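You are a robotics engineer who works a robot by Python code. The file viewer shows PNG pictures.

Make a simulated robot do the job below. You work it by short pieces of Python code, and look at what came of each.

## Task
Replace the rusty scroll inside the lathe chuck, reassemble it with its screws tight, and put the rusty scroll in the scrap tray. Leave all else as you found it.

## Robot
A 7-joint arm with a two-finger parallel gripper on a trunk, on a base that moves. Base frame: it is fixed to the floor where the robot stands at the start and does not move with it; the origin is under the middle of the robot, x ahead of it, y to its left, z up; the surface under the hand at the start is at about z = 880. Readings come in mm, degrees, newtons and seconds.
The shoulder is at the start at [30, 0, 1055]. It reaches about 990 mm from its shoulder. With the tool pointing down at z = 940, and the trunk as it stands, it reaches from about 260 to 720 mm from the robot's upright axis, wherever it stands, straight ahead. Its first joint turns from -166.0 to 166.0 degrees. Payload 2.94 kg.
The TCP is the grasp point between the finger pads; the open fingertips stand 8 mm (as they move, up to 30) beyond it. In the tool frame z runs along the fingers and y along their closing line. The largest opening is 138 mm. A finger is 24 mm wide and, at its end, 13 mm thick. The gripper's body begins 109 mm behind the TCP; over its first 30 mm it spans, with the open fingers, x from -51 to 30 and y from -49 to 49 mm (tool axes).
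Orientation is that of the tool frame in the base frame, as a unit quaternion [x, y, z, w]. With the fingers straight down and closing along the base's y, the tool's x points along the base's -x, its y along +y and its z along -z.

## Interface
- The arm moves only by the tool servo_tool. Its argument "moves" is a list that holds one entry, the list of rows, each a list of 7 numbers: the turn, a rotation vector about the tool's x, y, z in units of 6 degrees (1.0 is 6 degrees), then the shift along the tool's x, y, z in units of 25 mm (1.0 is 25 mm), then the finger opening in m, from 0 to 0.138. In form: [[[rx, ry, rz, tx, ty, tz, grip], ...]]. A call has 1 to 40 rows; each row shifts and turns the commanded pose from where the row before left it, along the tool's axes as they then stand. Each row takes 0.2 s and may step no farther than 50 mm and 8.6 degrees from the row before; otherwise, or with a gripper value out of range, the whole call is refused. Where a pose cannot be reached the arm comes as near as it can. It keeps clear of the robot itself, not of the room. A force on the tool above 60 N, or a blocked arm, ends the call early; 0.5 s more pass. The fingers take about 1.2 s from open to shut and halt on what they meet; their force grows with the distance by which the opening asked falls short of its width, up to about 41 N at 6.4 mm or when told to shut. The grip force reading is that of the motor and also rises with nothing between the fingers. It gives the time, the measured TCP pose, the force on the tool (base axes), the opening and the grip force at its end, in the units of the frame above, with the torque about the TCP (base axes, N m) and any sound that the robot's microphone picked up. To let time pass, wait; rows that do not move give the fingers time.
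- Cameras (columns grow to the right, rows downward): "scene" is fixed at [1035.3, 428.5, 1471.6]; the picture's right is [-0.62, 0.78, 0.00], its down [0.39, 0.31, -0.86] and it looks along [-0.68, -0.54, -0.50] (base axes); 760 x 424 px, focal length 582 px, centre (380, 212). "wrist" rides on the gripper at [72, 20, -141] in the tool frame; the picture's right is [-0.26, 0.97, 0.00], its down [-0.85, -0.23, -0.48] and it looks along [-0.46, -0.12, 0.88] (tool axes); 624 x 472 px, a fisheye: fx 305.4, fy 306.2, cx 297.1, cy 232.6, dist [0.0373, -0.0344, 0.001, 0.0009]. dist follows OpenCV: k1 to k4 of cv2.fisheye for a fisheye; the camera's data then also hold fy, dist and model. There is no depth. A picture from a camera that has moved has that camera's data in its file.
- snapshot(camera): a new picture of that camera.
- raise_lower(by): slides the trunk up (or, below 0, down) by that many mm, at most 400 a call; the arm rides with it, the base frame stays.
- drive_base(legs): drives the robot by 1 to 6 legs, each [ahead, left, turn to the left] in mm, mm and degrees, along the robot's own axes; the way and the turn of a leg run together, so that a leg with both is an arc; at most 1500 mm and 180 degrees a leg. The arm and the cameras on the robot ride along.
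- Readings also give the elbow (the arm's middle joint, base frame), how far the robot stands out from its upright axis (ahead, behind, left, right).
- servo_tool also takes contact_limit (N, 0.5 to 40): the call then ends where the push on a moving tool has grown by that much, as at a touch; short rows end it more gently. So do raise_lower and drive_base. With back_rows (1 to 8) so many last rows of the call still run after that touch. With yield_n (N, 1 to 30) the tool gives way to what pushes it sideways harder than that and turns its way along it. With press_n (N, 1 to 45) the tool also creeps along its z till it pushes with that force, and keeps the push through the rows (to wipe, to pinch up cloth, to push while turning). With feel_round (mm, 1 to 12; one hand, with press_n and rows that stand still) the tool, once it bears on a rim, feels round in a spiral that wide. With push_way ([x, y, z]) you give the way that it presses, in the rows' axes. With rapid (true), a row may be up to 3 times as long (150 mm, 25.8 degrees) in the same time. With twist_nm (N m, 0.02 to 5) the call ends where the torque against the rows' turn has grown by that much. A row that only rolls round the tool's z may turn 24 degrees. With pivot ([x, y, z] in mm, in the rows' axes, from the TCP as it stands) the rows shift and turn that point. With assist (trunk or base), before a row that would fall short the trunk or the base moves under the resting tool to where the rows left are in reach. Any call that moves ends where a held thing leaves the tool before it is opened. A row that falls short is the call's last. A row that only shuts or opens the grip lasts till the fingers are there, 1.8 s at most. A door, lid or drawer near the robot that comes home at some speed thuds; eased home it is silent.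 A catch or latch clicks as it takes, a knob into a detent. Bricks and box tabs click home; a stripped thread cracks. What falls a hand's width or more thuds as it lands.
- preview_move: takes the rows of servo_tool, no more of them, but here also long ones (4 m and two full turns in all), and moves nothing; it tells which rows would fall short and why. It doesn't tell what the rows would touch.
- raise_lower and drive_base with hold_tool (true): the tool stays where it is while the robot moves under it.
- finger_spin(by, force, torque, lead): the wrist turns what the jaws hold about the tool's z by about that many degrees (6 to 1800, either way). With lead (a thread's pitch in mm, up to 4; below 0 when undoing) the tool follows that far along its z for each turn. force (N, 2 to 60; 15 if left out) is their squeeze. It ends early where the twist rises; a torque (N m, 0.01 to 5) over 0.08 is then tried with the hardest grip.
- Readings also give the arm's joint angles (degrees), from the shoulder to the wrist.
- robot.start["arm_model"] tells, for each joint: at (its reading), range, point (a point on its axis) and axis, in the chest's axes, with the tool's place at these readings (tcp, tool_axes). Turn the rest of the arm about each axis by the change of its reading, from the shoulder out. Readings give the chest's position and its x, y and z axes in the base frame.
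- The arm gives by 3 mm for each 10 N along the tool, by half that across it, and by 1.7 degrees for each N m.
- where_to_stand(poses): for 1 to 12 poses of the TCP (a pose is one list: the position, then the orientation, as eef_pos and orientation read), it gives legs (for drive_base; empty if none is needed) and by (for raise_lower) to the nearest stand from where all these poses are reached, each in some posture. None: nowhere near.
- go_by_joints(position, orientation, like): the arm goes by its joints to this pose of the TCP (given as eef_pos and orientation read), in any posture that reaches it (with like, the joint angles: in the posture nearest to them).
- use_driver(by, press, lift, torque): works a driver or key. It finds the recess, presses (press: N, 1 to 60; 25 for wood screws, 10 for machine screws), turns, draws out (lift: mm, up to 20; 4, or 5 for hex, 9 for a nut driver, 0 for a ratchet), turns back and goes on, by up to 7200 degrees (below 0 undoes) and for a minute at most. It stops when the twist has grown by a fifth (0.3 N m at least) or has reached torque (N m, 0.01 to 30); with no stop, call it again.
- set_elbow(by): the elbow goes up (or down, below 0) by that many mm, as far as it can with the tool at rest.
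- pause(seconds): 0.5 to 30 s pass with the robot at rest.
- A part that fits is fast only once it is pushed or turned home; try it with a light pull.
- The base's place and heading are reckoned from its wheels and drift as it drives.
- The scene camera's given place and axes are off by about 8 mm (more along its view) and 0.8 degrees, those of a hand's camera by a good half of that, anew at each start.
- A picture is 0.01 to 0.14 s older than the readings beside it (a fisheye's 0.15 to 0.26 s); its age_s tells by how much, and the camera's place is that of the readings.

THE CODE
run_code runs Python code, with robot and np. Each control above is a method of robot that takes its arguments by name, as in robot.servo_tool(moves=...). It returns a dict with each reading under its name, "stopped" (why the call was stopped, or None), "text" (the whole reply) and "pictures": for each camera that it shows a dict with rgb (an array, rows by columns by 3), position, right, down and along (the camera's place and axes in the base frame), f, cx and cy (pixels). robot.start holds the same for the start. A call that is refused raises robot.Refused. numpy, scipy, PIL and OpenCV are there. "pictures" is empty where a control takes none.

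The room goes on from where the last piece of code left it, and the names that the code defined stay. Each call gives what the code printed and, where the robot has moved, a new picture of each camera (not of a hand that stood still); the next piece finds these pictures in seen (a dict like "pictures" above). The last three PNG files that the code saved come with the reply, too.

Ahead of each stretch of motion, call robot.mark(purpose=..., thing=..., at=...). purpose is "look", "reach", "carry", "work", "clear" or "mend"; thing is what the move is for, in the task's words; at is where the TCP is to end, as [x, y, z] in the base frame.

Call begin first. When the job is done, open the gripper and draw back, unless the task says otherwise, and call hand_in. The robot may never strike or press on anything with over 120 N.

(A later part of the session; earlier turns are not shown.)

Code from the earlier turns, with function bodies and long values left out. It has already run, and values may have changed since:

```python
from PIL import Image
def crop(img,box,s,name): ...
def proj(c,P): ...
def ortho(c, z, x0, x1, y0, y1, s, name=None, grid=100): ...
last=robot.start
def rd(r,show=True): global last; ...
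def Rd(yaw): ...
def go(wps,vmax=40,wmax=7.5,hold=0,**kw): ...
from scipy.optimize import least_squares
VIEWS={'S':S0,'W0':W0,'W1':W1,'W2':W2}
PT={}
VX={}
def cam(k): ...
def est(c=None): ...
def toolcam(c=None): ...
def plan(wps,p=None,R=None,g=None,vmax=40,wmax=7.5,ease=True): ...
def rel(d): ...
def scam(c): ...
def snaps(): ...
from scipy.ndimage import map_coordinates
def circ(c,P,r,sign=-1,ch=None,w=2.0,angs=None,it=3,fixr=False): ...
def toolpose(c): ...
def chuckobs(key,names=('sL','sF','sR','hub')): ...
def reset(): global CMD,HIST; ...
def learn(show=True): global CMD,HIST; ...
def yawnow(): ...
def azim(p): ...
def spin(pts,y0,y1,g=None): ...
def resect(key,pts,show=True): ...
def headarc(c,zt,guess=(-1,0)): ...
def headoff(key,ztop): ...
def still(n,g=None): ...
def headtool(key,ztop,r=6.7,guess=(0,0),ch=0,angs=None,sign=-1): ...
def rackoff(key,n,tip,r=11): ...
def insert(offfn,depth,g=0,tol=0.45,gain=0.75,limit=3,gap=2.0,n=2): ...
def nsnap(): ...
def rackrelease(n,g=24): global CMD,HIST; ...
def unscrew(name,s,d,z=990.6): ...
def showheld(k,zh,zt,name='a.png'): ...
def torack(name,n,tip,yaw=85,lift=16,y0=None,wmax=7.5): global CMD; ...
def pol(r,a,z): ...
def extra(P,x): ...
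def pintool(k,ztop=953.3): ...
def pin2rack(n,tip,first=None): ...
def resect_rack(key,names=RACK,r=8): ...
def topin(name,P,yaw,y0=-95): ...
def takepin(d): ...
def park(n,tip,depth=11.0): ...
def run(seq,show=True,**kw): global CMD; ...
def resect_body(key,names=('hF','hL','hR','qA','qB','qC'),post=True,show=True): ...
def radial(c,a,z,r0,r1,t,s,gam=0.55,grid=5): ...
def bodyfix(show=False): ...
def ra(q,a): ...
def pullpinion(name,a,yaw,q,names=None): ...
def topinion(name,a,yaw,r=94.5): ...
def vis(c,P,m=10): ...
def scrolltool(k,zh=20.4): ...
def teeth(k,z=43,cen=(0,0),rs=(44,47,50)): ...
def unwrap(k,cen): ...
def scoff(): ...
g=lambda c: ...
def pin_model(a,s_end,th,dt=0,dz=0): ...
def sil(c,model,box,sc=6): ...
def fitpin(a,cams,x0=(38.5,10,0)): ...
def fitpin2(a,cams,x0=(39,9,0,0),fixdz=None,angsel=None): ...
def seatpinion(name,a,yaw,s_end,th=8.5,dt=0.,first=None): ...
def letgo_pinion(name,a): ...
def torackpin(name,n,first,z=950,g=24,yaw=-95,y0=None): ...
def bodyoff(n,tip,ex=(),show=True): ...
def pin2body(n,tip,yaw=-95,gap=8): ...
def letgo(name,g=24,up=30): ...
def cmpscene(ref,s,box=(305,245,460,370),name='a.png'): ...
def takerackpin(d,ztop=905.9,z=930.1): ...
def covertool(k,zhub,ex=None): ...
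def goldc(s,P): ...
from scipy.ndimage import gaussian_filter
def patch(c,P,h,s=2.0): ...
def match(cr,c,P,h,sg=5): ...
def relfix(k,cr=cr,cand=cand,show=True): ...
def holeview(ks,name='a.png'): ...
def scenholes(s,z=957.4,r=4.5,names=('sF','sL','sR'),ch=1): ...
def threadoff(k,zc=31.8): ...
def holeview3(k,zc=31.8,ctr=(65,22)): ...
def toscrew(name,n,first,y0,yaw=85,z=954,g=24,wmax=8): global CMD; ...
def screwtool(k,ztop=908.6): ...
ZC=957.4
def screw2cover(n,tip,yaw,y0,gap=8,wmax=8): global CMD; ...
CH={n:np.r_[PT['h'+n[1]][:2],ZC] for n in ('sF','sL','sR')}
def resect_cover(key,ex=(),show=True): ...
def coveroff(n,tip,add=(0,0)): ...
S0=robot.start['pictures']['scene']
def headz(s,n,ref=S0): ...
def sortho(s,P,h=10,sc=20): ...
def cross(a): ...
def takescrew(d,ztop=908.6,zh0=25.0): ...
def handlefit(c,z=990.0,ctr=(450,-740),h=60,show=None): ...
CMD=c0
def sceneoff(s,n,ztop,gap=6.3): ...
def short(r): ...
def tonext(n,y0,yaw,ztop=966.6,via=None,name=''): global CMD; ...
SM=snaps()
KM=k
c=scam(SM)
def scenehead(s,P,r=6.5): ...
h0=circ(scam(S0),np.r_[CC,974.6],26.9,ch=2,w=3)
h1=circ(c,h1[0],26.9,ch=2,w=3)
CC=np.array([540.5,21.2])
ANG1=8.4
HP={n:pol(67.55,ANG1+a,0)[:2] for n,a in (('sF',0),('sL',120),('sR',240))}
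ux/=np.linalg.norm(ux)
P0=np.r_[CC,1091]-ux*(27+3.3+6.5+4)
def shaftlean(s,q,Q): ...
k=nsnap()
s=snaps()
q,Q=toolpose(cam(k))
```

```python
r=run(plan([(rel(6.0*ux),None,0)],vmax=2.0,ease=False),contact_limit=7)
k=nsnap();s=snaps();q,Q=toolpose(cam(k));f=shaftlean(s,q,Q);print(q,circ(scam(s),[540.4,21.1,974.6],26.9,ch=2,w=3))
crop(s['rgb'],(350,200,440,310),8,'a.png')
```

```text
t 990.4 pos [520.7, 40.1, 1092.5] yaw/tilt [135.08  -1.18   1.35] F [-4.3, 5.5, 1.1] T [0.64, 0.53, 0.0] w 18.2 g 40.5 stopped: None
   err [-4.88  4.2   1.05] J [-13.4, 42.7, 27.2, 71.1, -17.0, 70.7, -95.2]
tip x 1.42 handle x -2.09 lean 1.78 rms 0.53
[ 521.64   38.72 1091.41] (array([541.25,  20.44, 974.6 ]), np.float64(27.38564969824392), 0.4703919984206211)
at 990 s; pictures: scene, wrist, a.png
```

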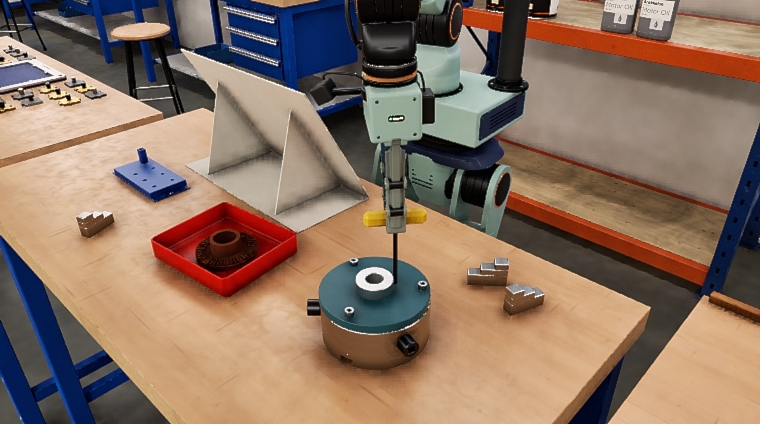

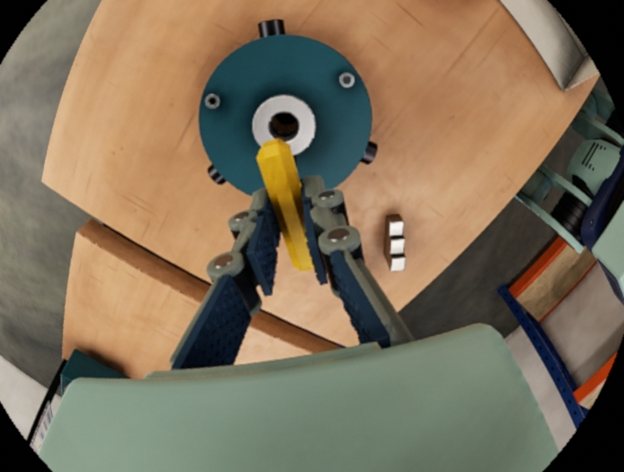

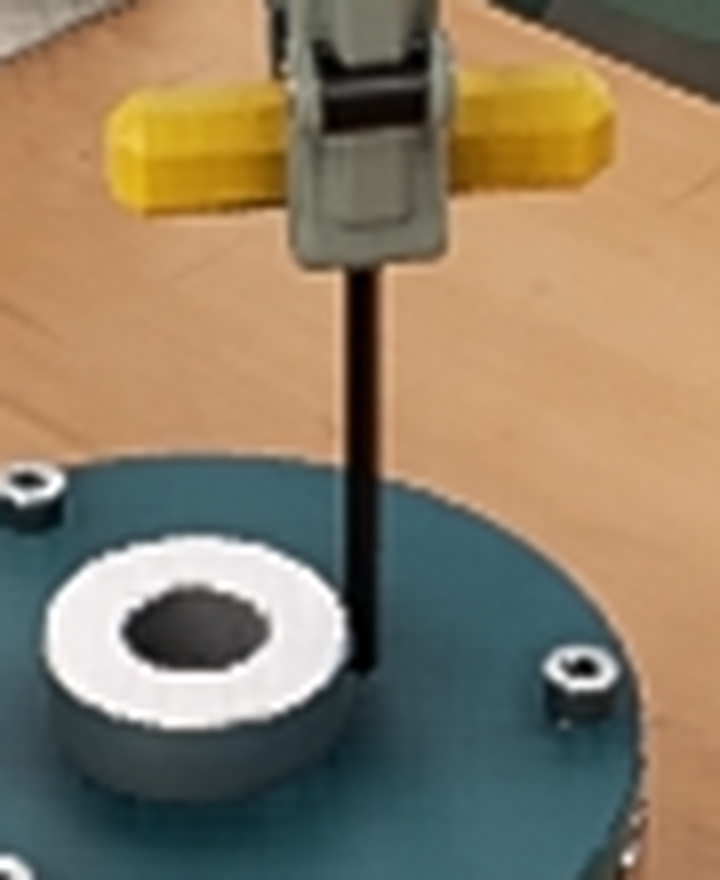

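```python
r=run(plan([(rel(2.6*ux),None,0)],vmax=1.5,ease=False),contact_limit=6)
TIP=np.array([-0.7,0,126.]);tgt=np.r_[HP['sL'],966.3+7]-CMD[1].apply(TIP)
robot.mark(purpose='carry',thing='hex key to screw 2',at=tgt.round(1).tolist())
r=go([(rel(-12*ux),None,0),(rel(-22*ux+[0,0,12]),None,0),(tgt+[1,-1,5],None,0),(tgt,None,0)],vmax=10,hold=2);learn()
k=nsnap();s=snaps();q,Q=toolpose(cam(k));f=shaftlean(s,q,Q);d=headoff(k,966.3)
o,dv=sceneoff(s,'sL',966.3);print('wrist says',d@dv)
crop(s['rgb'],(370,200,460,310),8,'a.png')
ortho(toolcam(VIEWS[k]),est(VIEWS[k])[0][2]-966.3,-20,20,-20,20,15,'b.png',5)
```

```text
t 991.3 pos [523.7, 36.9, 1092.0] yaw/tilt [135.34  -1.2    1.61] F [-6.1, 4.9, 0.7] T [0.63, 0.6, 0.02] w 18.2 g 41.3 stopped: None
   err [-3.73  2.84  0.55] J [-13.2, 42.6, 27.1, 71.2, -17.1, 70.5, -95.5]
t 993.1 pos [499.7, 73.2, 1099.1] yaw/tilt [135.23   0.15   0.06] F [-0.6, 0.1, -1.4] T [0.01, 0.03, 0.02] w 18.2 g 40.3 stopped: None
   err [ 0.63 -0.19 -0.2 ] J [-18.1, 41.4, 26.9, 71.8, -18.5, 70.9, -90.0]
   learn [ 0.11 -0.31 -0.16 -0.01 -0.04  0.03] est [ 499.62   72.19 1098.79] est-cmd [ 0.44 -0.89 -0.35] [-0.03 -0.12  0.09]
tip x -2.0 handle x -2.08 lean 0.04 rms 0.51
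head in tool [ -1.9    0.53 132.49] 0.1 -> move [-1.23  0.47 -0.  ] gap 6.492126738631441
tip u 421.32 head u 422.75 model u 422.22 -> head is 2.04 along [-0.56  0.83  0.  ]
wrist says 1.0759086642828315
at 993 s; pictures: scene, wrist, a.png, b.png
```

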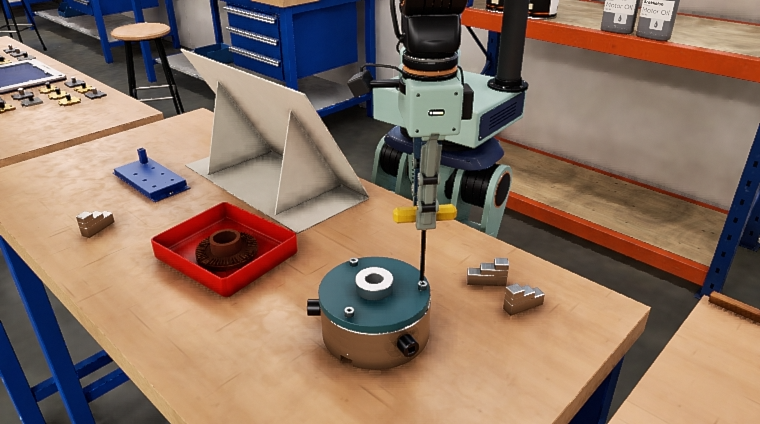

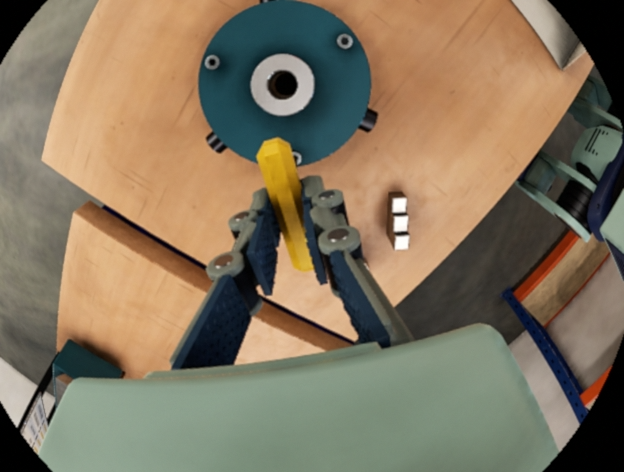

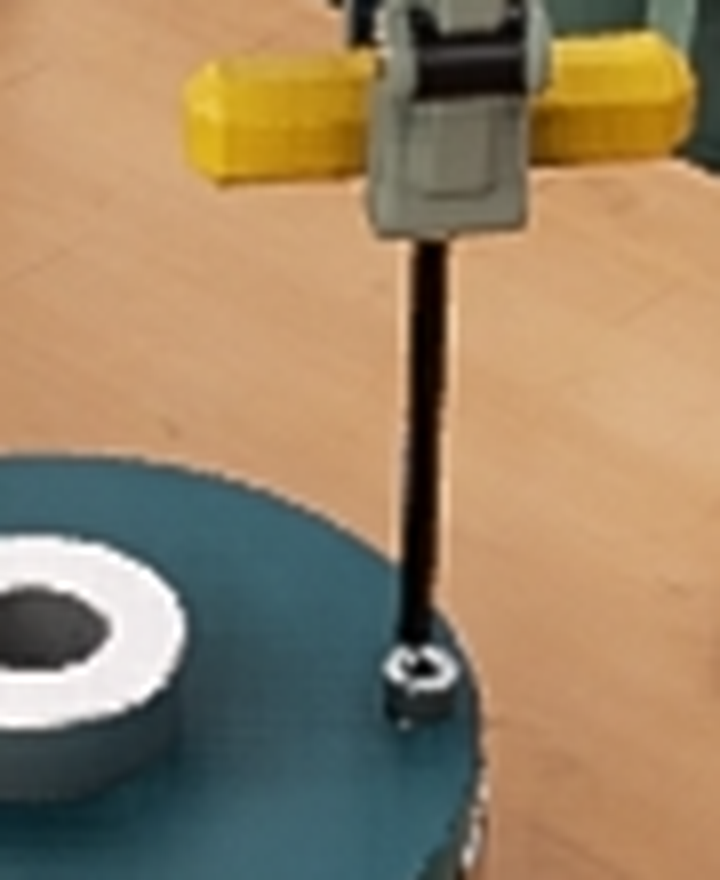

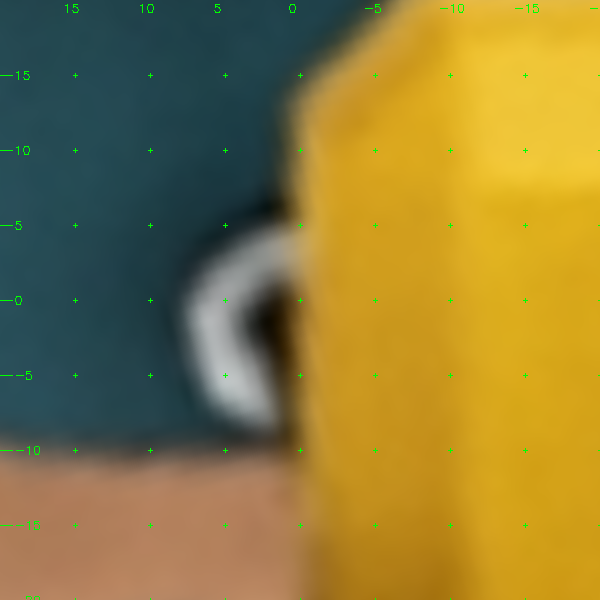

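```python
TIP=np.array([-0.5,-0.1,126.]);d=headoff(k,966.3)
r=go([(rel([0.7*d[0],0.7*d[1],-0.3]),None,0)],hold=2)
k=nsnap();d=headoff(k,966.3);s=snaps();o,dv=sceneoff(s,'sL',966.3);print('wrist says',d@dv);shaftlean(s,*toolpose(cam(k)))
crop(s['rgb'],(400,255,445,300),16,'a.png')
ortho(toolcam(VIEWS[k]),est(VIEWS[k])[0][2]-966.3,-20,20,-20,20,15,'b.png',5)
```

```text
head in tool [ -1.9    0.53 132.49] 0.1 -> move [-1.44  0.54 -0.  ] gap 6.492126738631441
t 993.8 pos [498.9, 73.2, 1098.8] yaw/tilt [135.23   0.26   0.02] F [0.0, 0.2, -1.3] T [0.01, -0.01, -0.01] w 18.2 g 40.8 stopped: None
   err [ 0.73 -0.26 -0.04] J [-18.3, 41.4, 26.9, 71.8, -18.5, 70.8, -89.8]
head in tool [ -1.02   0.76 132.32] 0.26 -> move [-0.97 -0.24 -0.  ] gap 6.317281337173426
tip u 422.28 head u 422.95 model u 422.22 -> head is 0.95 along [-0.56  0.83  0.  ]
wrist says 0.3397329626220132
tip x -2.15 handle x -2.84 lean 0.35 rms 0.14
at 994 s; pictures: scene, wrist, a.png, b.png
```

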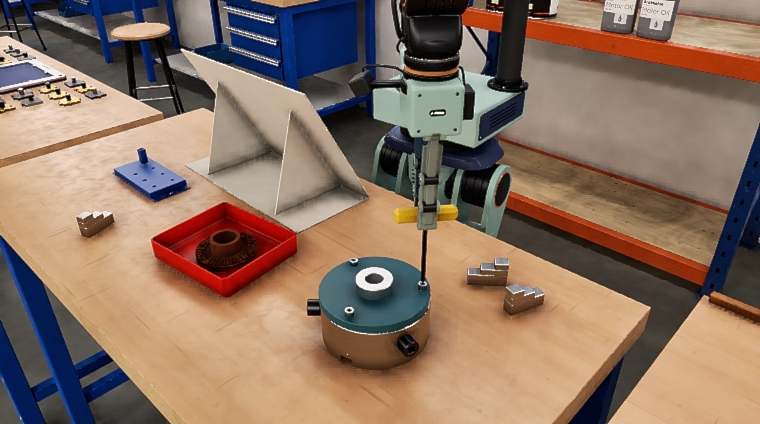

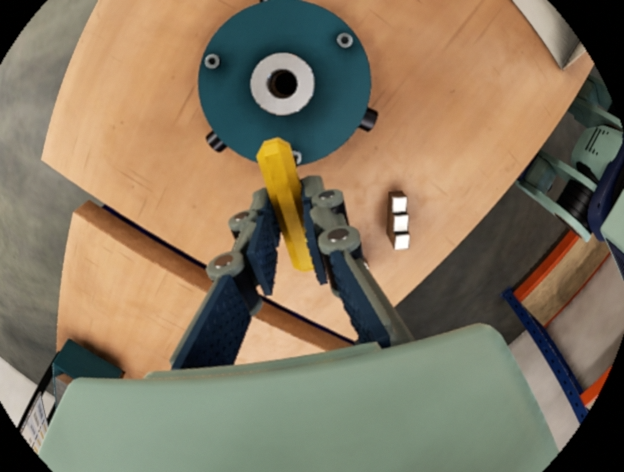

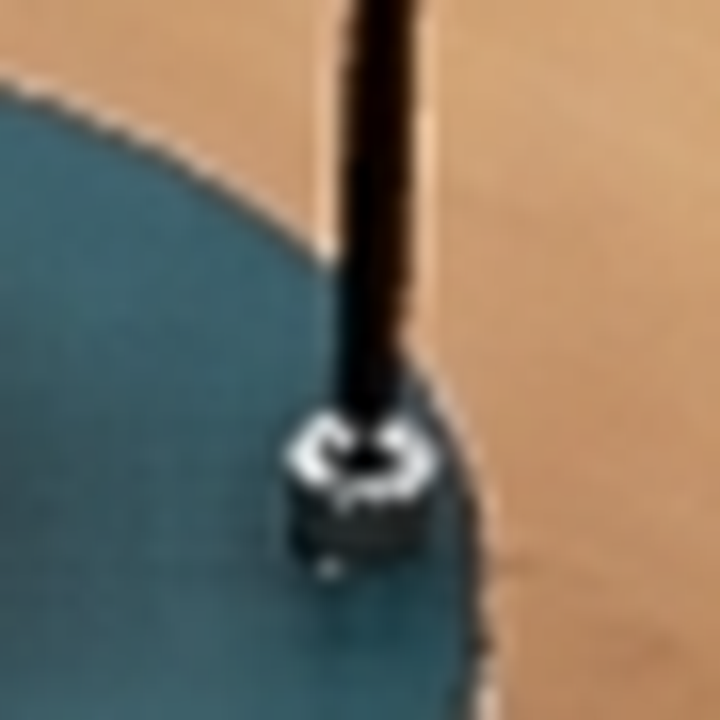

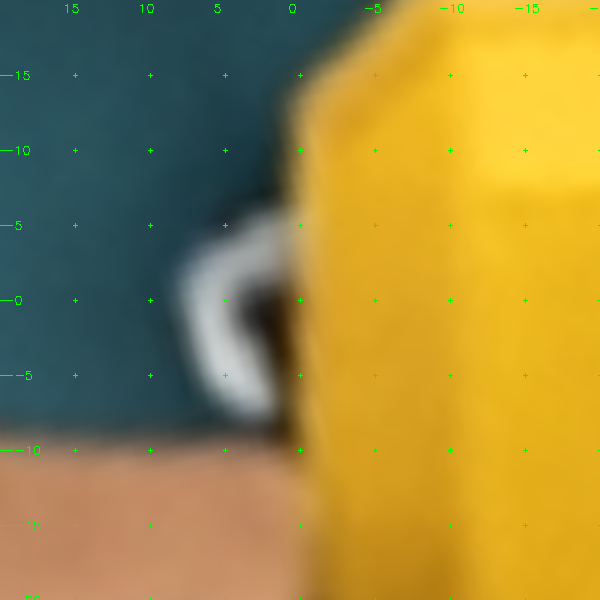

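```python
robot.mark(purpose='work',thing='screw 2, tighten it',at=[498.5,74.1,1087])
r=rd(robot.use_driver(by=900,press=10,lift=5,torque=1.2));short(r)
CMD[2]=0.;reset();k=nsnap();print(CMD[0],yawnow())
s=snaps();cmpscene(SM,s,box=(300,245,455,375),name='b.png')
```

```text
t 1033.5 pos [497.0, 75.1, 1087.1] yaw/tilt [-32.16  -0.21  -0.3 ] F [-1.4, -1.4, 0.2] T [-0.03, 0.1, 0.04] w 18.2 g 41.3 stopped: the grip bears no more twist
['time: 1033.5', 'contact_force: [-1.4, -1.4, 0.2]', 'ft_torque: [-0.03, 0.1, 0.04]', 'width: 18.2', 'grip_force: 41.3', 'joint angles: [-38.6, 40.1, -7.4, 72.0, 5.0, 68.5, 63.4]', 'turned: 307.0', 'stopped: the grip bears no more twist']
[ 496.79   74.63 1087.93] -32.16110458116917
at 1034 s; pictures: scene, wrist, b.png
```

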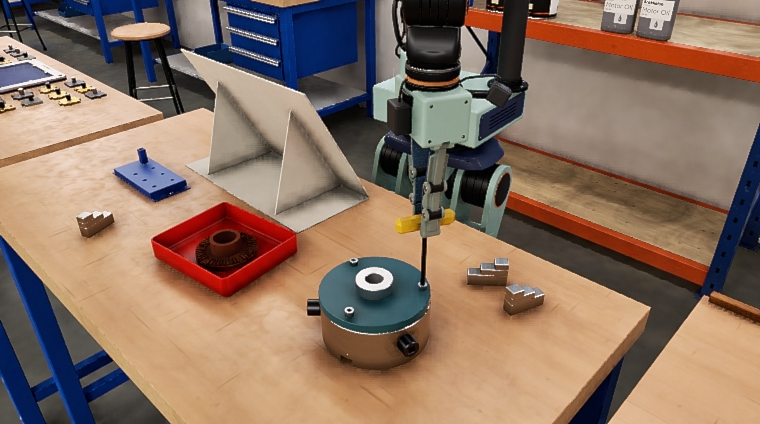

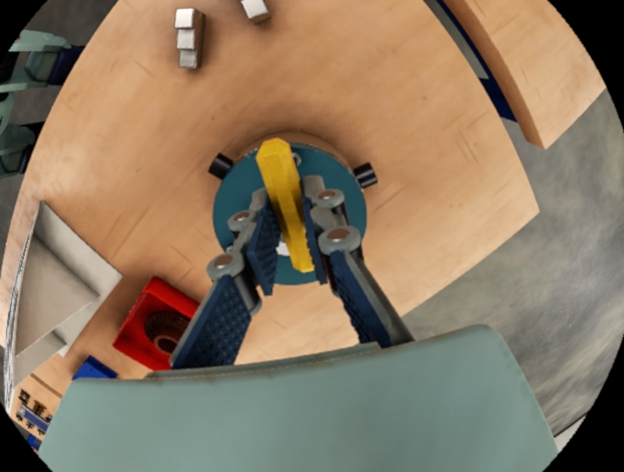

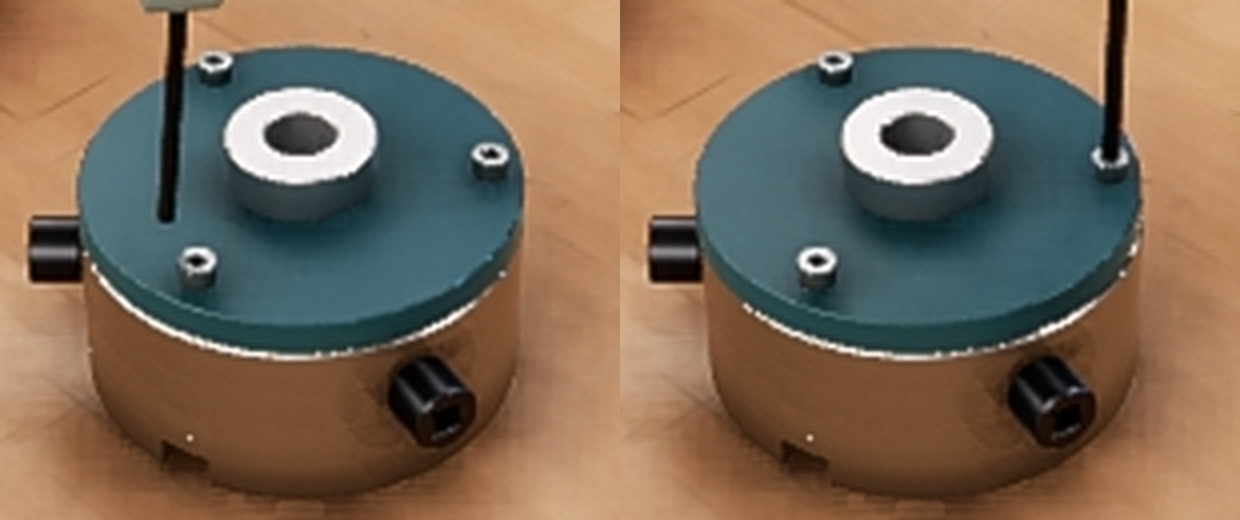

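```python
def keyout(name):
    up=CMD[0]+CMD[1].apply([0,0,-17]);robot.mark(purpose='clear',thing='hex key out of '+name,at=up.round(1).tolist())
    r=run(plan([(up,None,0)],vmax=4.5,ease=False),contact_limit=8)
    ok=not r['stopped'] and r['eef_pos'][2]>1099 and np.linalg.norm(r['contact_force'])<3
    print('clear' if ok else 'NOT clear');return ok
def tonext(n,y0,yaw,ztop=966.6,via=None,name=''):
    tgt=np.r_[HP[n],ztop+7.5]-Rd(yaw).apply(TIP)
    robot.mark(purpose='carry',thing='hex key to '+name,at=tgt.round(1).tolist())
    up=CMD[0];mid=(up+tgt)/2 if via is None else np.r_[via,0]
    wp=spin([np.r_[up[:2]*0.9+mid[:2]*0.1,1114],np.r_[mid[:2],1120],np.r_[tgt[:2]*0.92+mid[:2]*0.08,1114]],y0,yaw,0)+[(np.r_[tgt[:2],1106],Rd(yaw),0),(tgt,Rd(yaw),0)]
    r=go(wp,vmax=25,wmax=8.4,hold=2)
    if not r['stopped']: learn()
    k=nsnap();d=headoff(k,ztop);return k,d
ok=keyout('screw 2')
s=snaps();crop(s['rgb'],(400,245,445,300),14,'a.png')
if ok:
    k,d=tonext('sF',yawnow(),135,name='screw 1')
    s=snaps();o,dv=sceneoff(s,'sF',966.6,gap=7.5);print('wrist says',d@dv);shaftlean(s,*toolpose(cam(k)))
    crop(s['rgb'],(328,280,373,325),16,'a.png')
    ortho(toolcam(VIEWS[k]),est(VIEWS[k])[0][2]-966.6,-20,20,-20,20,15,'b.png',5)
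```

```text
t 1034.8 pos [496.7, 73.0, 1104.6] yaw/tilt [-32.05   0.11  -0.03] F [0.4, 0.4, -0.5] T [0.0, 0.03, -0.02] w 18.2 g 40.7 stopped: None
   err [-0.13 -1.74 -0.33] J [-38.6, 38.9, -7.4, 71.5, 4.8, 69.9, 63.4]
clear
t 1039.7 pos [609.8, 30.4, 1102.2] yaw/tilt [134.72   0.18   0.42] F [0.1, 1.2, -1.3] T [0.0, -0.04, 0.03] w 18.2 g 40.8 stopped: None
   err [ 2.19 -0.24  2.1 ] J [-17.1, 56.6, 23.3, 41.9, -19.1, 83.9, -102.1]
   learn [ 1.3  -0.5   0.72  0.19 -0.08 -0.11] est [ 610.3    29.9  1101.54] est-cmd [ 1.4  -0.24  0.72] [ 0.21 -0.03 -0.14]
head in tool [ -2.6    2.73 134.94] 0.09 -> move [-3.49 -0.5  -0.01] gap 8.940749907438772
tip u 347.53 head u 348.62 model u 348.69 -> head is 1.46 along [-0.68  0.73  0.  ]
wrist says 2.015267660958587
tip x -1.6 handle x -1.67 lean 0.04 rms 0.23
at 1040 s; pictures: scene, wrist, a.png, b.png
```

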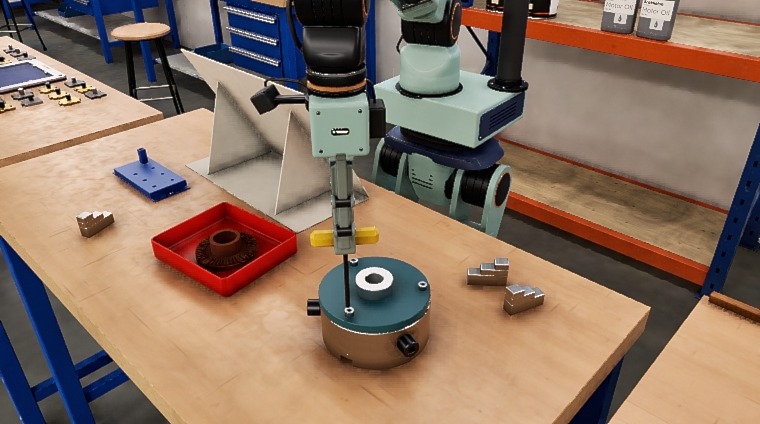

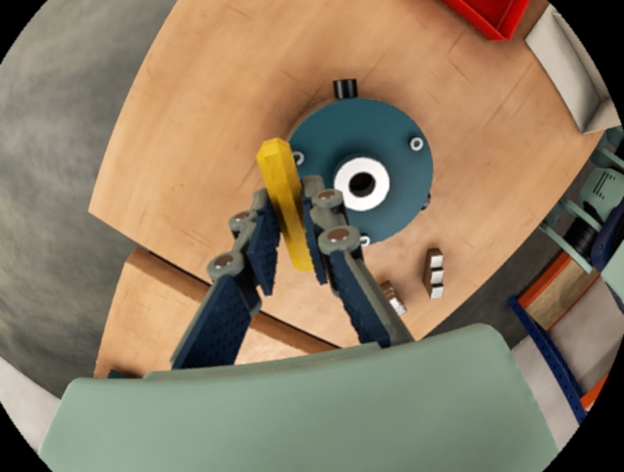

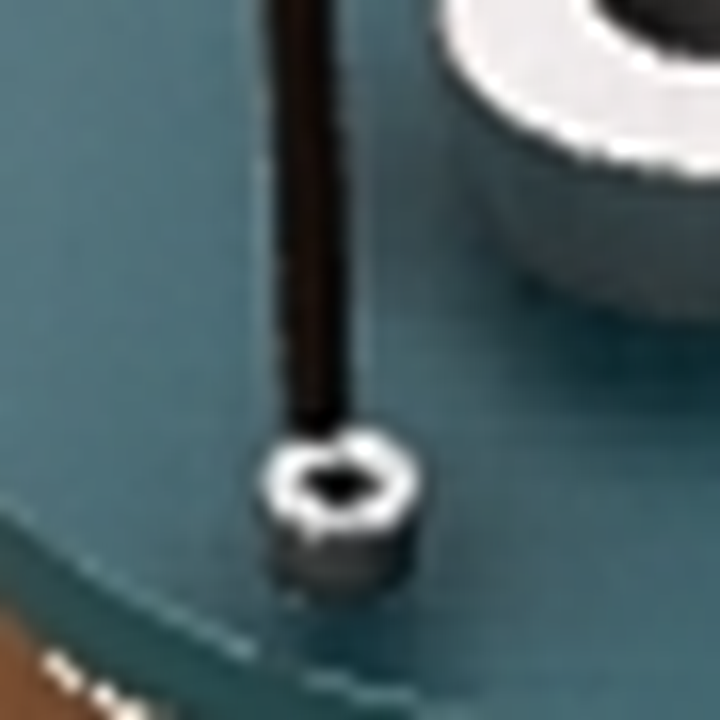

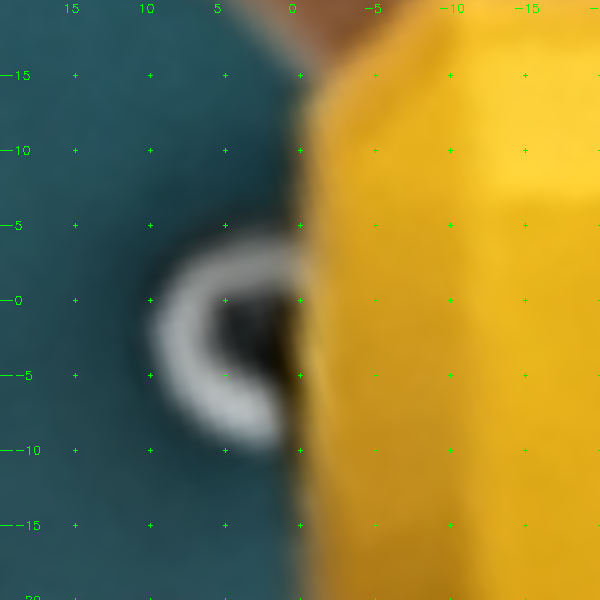

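```python
TIP=np.array([-0.9,-0.1,126.]);d=headoff(k,966.6)
r=go([(rel([0.75*d[0],0.75*d[1],-1.3]),None,0)],hold=2)
k=nsnap();d=headoff(k,966.6);s=snaps();o,dv=sceneoff(s,'sF',966.6);print('wrist says',d@dv)
crop(s['rgb'],(328,280,373,325),16,'a.png')
```

```text
head in tool [ -2.6    2.73 134.94] 0.09 -> move [-3.21 -0.79 -0.01] gap 8.940749907438772
t 1040.5 pos [606.7, 29.0, 1098.7] yaw/tilt [134.97   0.13   0.32] F [0.2, -0.3, -0.4] T [0.0, 0.02, -0.01] w 18.2 g 40.3 stopped: None
   err [ 0.2  -0.55 -0.82] J [-16.9, 56.0, 23.4, 43.3, -19.1, 83.1, -102.3]
head in tool [ -1.39   0.58 133.14] 0.08 -> move [-0.83 -0.14 -0.  ] gap 7.142549130447037
tip u 348.48 head u 348.67 model u 348.73 -> head is 0.25 along [-0.68  0.73  0.  ]
wrist says 0.46548113923115836
at 1040 s; pictures: scene, wrist, a.png
```

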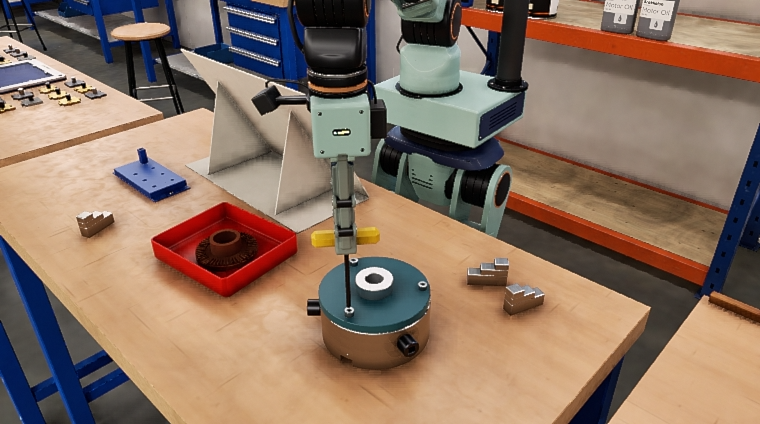

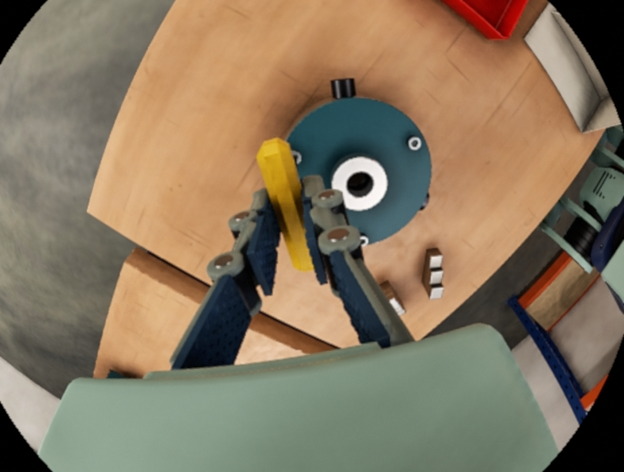

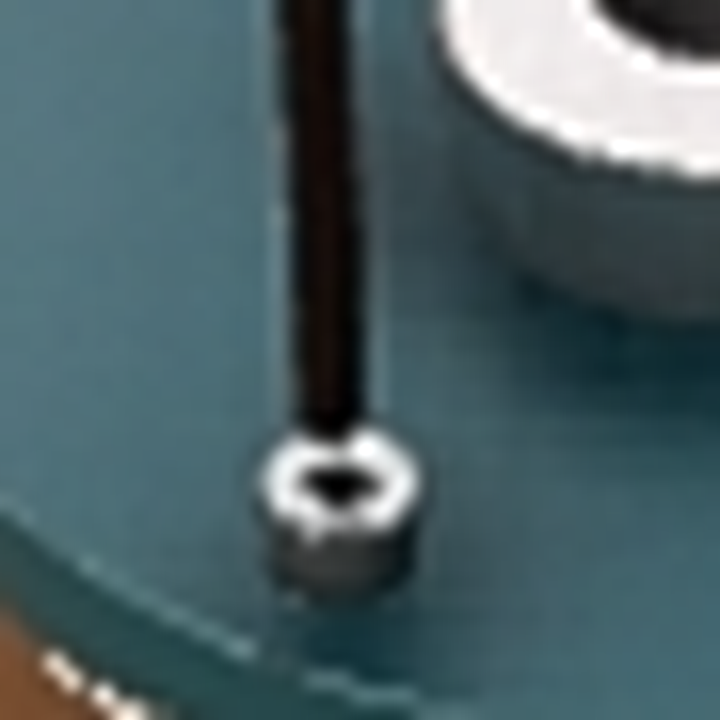

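```python
robot.mark(purpose='work',thing='screw 1, tighten it',at=[607.3,31,1087])
r=rd(robot.use_driver(by=900,press=10,lift=5,torque=1.2));short(r)
CMD[2]=0.;reset();k=nsnap();print(CMD[0],yawnow())
s=snaps();cmpscene(SM,s,box=(300,245,455,375),name='b.png')
```

```text
t 1108.2 pos [605.6, 30.1, 1093.7] yaw/tilt [-124.46    0.15    0.21] F [0.1, -0.6, -1.5] T [0.05, 0.0, -0.01] w 18.2 g 40.1 stopped: None
['time: 1108.2', 'contact_force: [0.1, -0.6, -1.5]', 'ft_torque: [0.05, 0.0, -0.01]', 'width: 18.2', 'grip_force: 40.1', 'joint angles: [-33.7, 55.5, -21.3, 44.8, 17.7, 81.7, 143.2]', 'turned: 151.0']
[ 606.63   30.49 1093.27] -124.42933828555314
at 1108 s; pictures: scene, wrist, b.png
```

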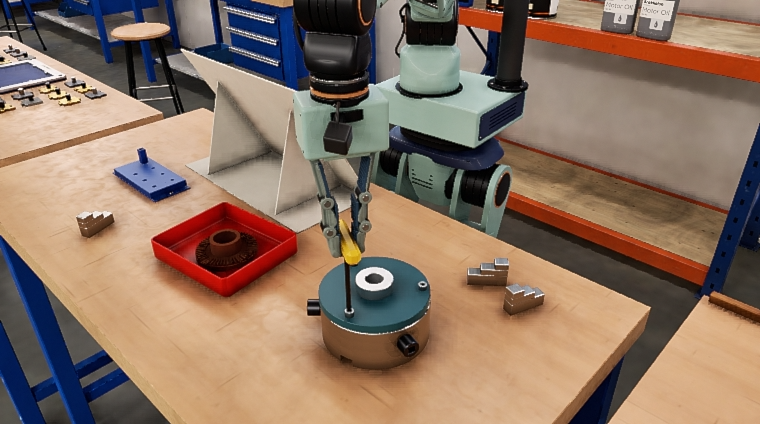

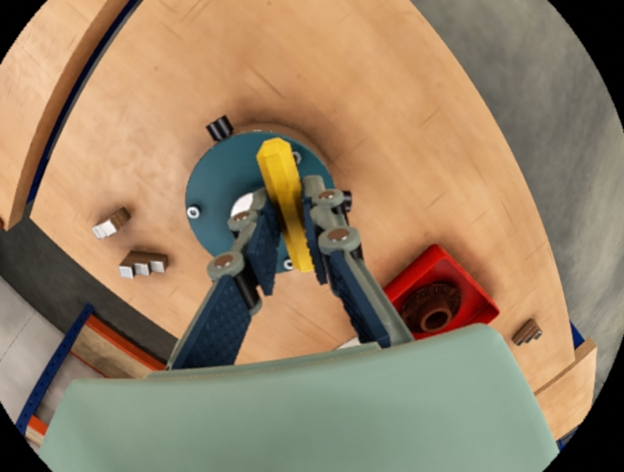

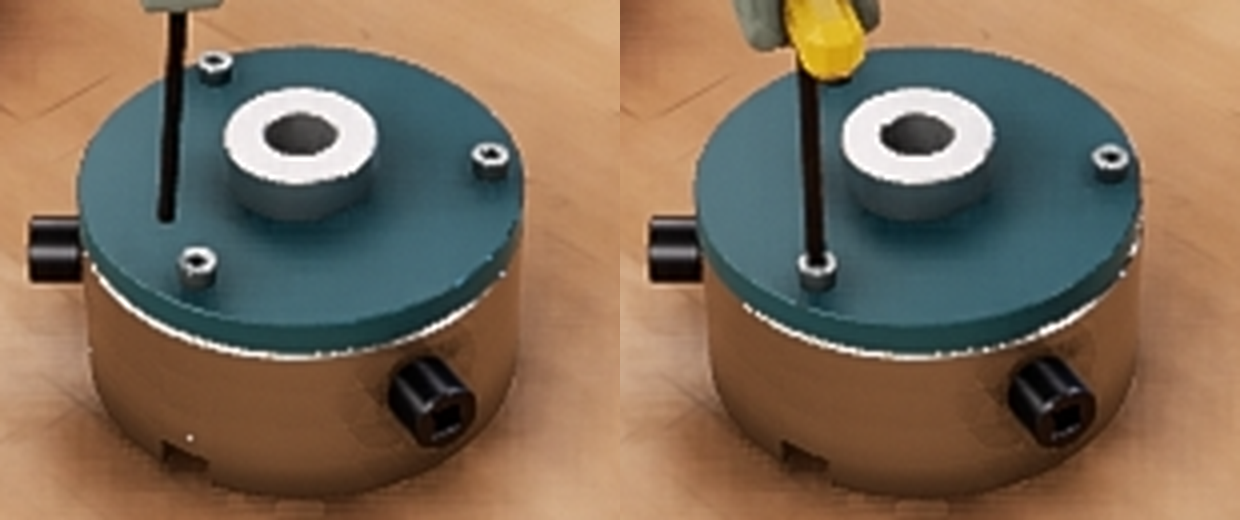

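```python
robot.mark(purpose='work',thing='screw 1, tighten it',at=[607.3,31,1087])
r=run(plan([(rel([0,0,7]),None,0)],vmax=4,ease=False),contact_limit=8)
if not r['stopped'] and r['eef_pos'][2]>1097.5:
    y0=yawnow();y1=70;tgt=np.r_[HP['sF'],CMD[0][2]]-Rd(y1).apply([TIP[0],TIP[1],0])
    r=go(spin([(CMD[0]+tgt)/2+[0,0,1.5],tgt],y0,y1,0),wmax=8.4,hold=2);learn()
    k=nsnap();d=headoff(k,966.0);s=snaps();o,dv=sceneoff(s,'sF',966.0);print('wrist says',d@dv)
    crop(s['rgb'],(328,280,373,325),16,'a.png')
    ortho(toolcam(VIEWS[k]),est(VIEWS[k])[0][2]-966.0,-20,20,-20,20,15,'b.png',5)
```

```text
t 1109.1 pos [606.5, 29.3, 1099.2] yaw/tilt [-124.31    0.25    0.26] F [0.3, -0.2, -0.6] T [0.02, 0.03, -0.03] w 18.2 g 41.0 stopped: None
   err [-0.13 -1.19 -1.07] J [-33.5, 55.6, -21.3, 43.7, 17.7, 82.7, 143.4]
t 1114.6 pos [606.2, 31.3, 1100.7] yaw/tilt [70.21  0.19  0.13] F [-0.2, 0.1, -1.4] T [0.0, -0.02, -0.01] w 18.2 g 41.0 stopped: None
   err [-0.72  1.04  0.43] J [-21.4, 54.3, 11.2, 44.2, -9.2, 81.7, -40.7]
   learn [-0.38 -0.1   0.1   0.1  -0.15  0.1 ] est [ 606.18   30.07 1100.46] est-cmd [-0.36 -0.09  0.09] [ 0.1  -0.15  0.1 ]
head in tool [ -0.62   0.62 134.46] 0.07 -> move [-0.78 -0.02 -0.  ] gap 8.463336636232043
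tip u 348.64 head u 348.67 model u 348.74 -> head is 0.03 along [-0.68  0.73  0.  ]
wrist says 0.5144219547523241
at 1115 s; pictures: scene, wrist, a.png, b.png
```

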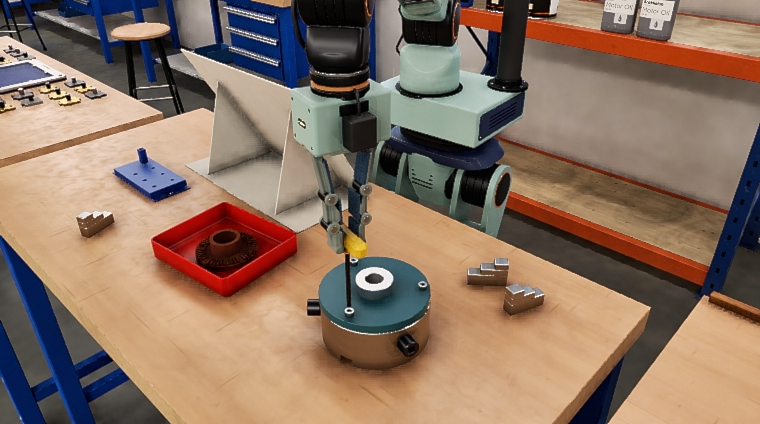

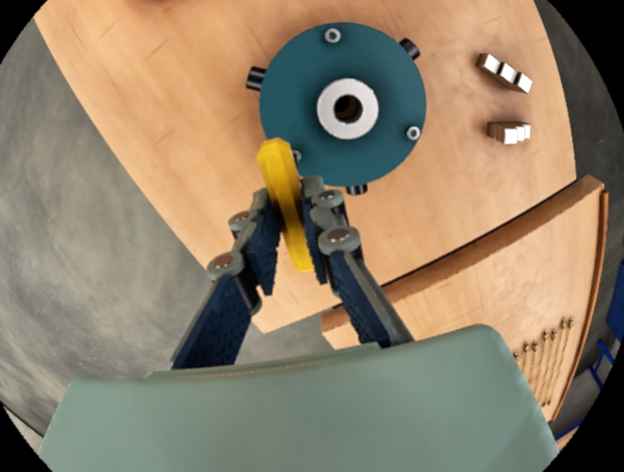

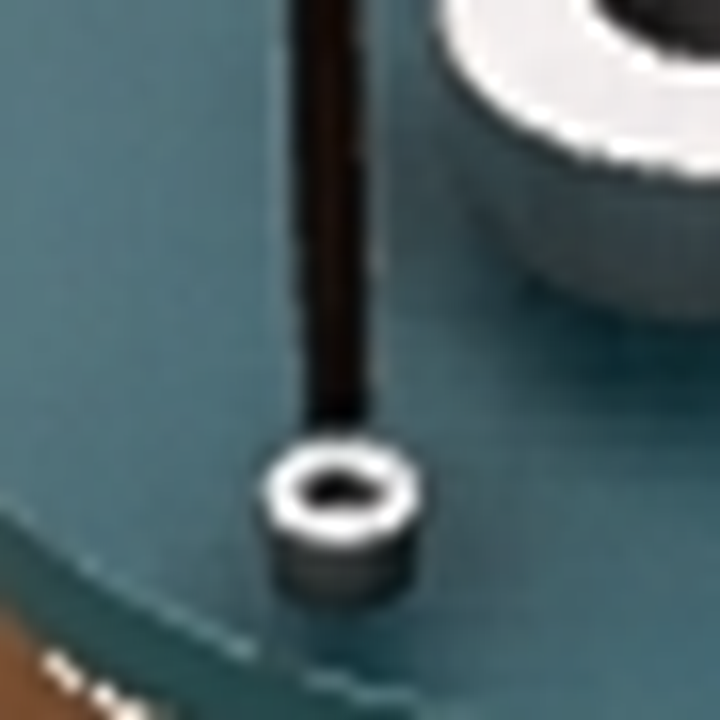

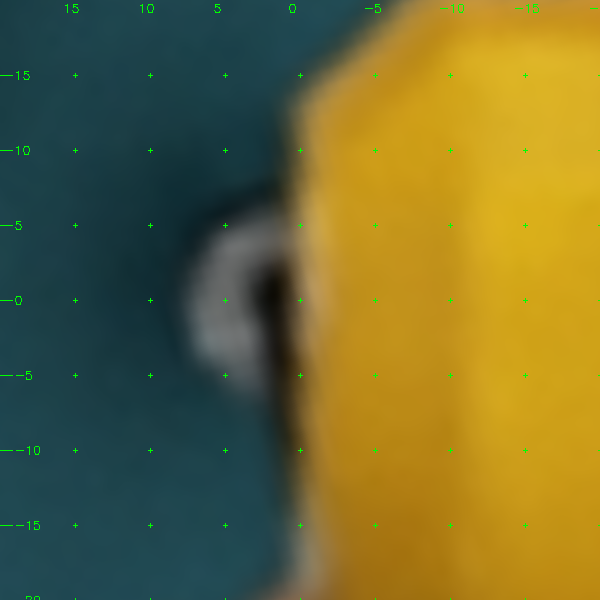

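```python
r=rd(robot.use_driver(by=900,press=10,lift=5,torque=1.2));short(r)
CMD[2]=0.;reset();k=nsnap();print(CMD[0],yawnow())
s=snaps();cmpscene(SM,s,box=(300,245,455,375),name='b.png')
```

```text
t 1128.4 pos [606.5, 30.5, 1088.8] yaw/tilt [-48.26   0.2    0.16] F [-1.6, -0.2, 1.5] T [-0.05, 0.04, 0.04] w 18.2 g 40.7 stopped: the grip bears no more twist
['time: 1128.4', 'contact_force: [-1.6, -0.2, 1.5]', 'ft_torque: [-0.05, 0.04, 0.04]', 'width: 18.2', 'grip_force: 40.7', 'joint angles: [-29.2, 55.0, -9.0, 44.8, 7.5, 80.5, 71.2]', 'turned: 82.0', 'stopped: the grip bears no more twist']
[ 606.29   30.59 1088.13] -48.29230091133729
at 1128 s; pictures: scene, wrist, b.png
```

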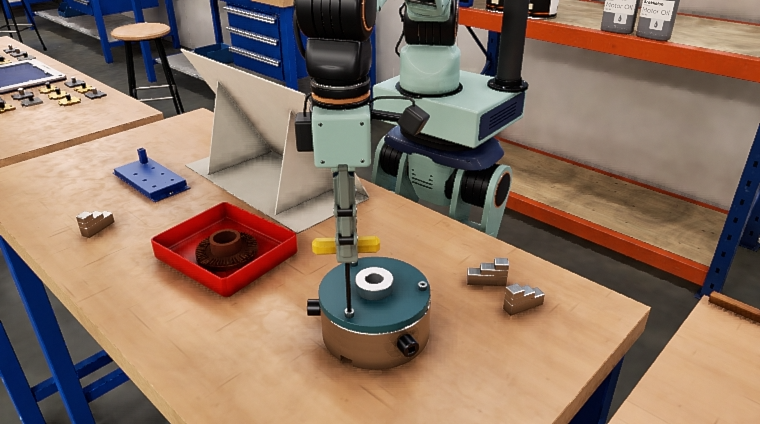

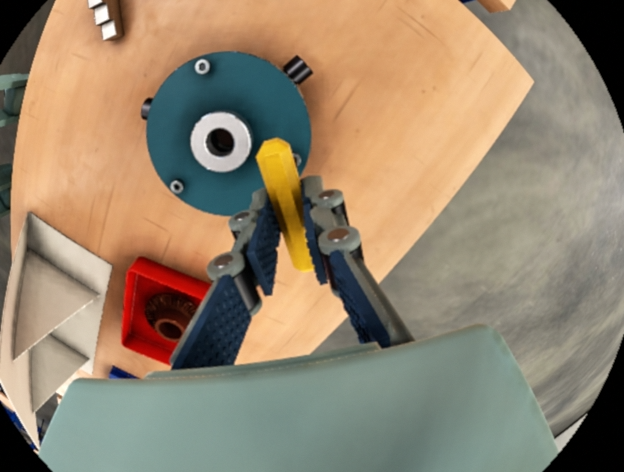

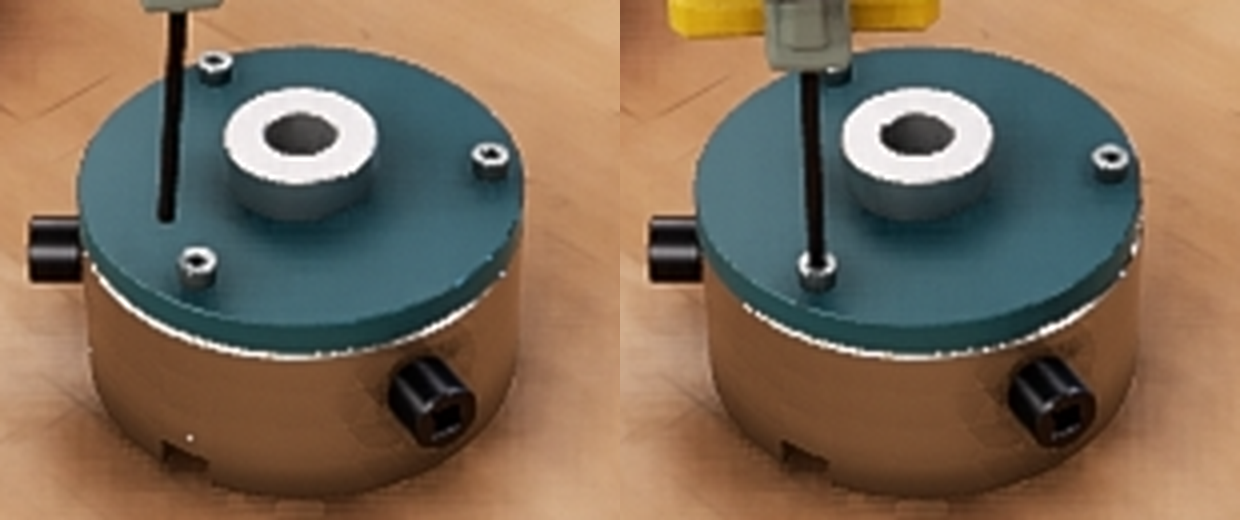

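```python
ok=keyout('screw 1')
if ok:
    k,d=tonext('sR',yawnow(),25,ztop=965.6,name='screw 3 again')
    s=snaps();o,dv=sceneoff(s,'sR',965.6,gap=7.5);print('wrist says',d@dv)
    crop(s['rgb'],(332,232,377,277),16,'a.png')
    ortho(toolcam(VIEWS[k]),est(VIEWS[k])[0][2]-965.6,-20,20,-20,20,15,'b.png',5)
```

```text
t 1129.7 pos [607.3, 30.3, 1104.4] yaw/tilt [-48.41   0.25   0.27] F [0.0, -0.9, -0.6] T [0.01, -0.01, 0.01] w 18.2 g 41.0 stopped: None
   err [ 1.07 -0.25 -0.73] J [-28.9, 54.6, -9.0, 42.8, 7.4, 82.7, 71.3]
clear
t 1132.3 pos [514.6, -43.5, 1100.1] yaw/tilt [24.82 -0.34 -0.07] F [0.0, 0.6, 0.4] T [-0.02, -0.01, 0.02] w 18.2 g 40.9 stopped: None
   err [-0.18 -1.6   1.  ] J [-19.6, 32.7, 4.7, 82.8, -2.7, 65.0, 0.0]
   learn [-0.06 -1.04  0.23 -0.01  0.13 -0.03] est [ 514.68  -44.03 1099.33] est-cmd [-0.04 -1.1   0.  ] [-0.02  0.13 -0.1 ]
head in tool [ -0.23   2.04 133.73] 0.09 -> move [-1.51  1.66  0.01] gap 7.730237476586694
tip u 351.73 head u 352.68 model u 352.83 -> head is 1.44 along [-0.67  0.74  0.  ]
wrist says 2.2444735476831617
at 1132 s; pictures: scene, wrist, a.png, b.png
```

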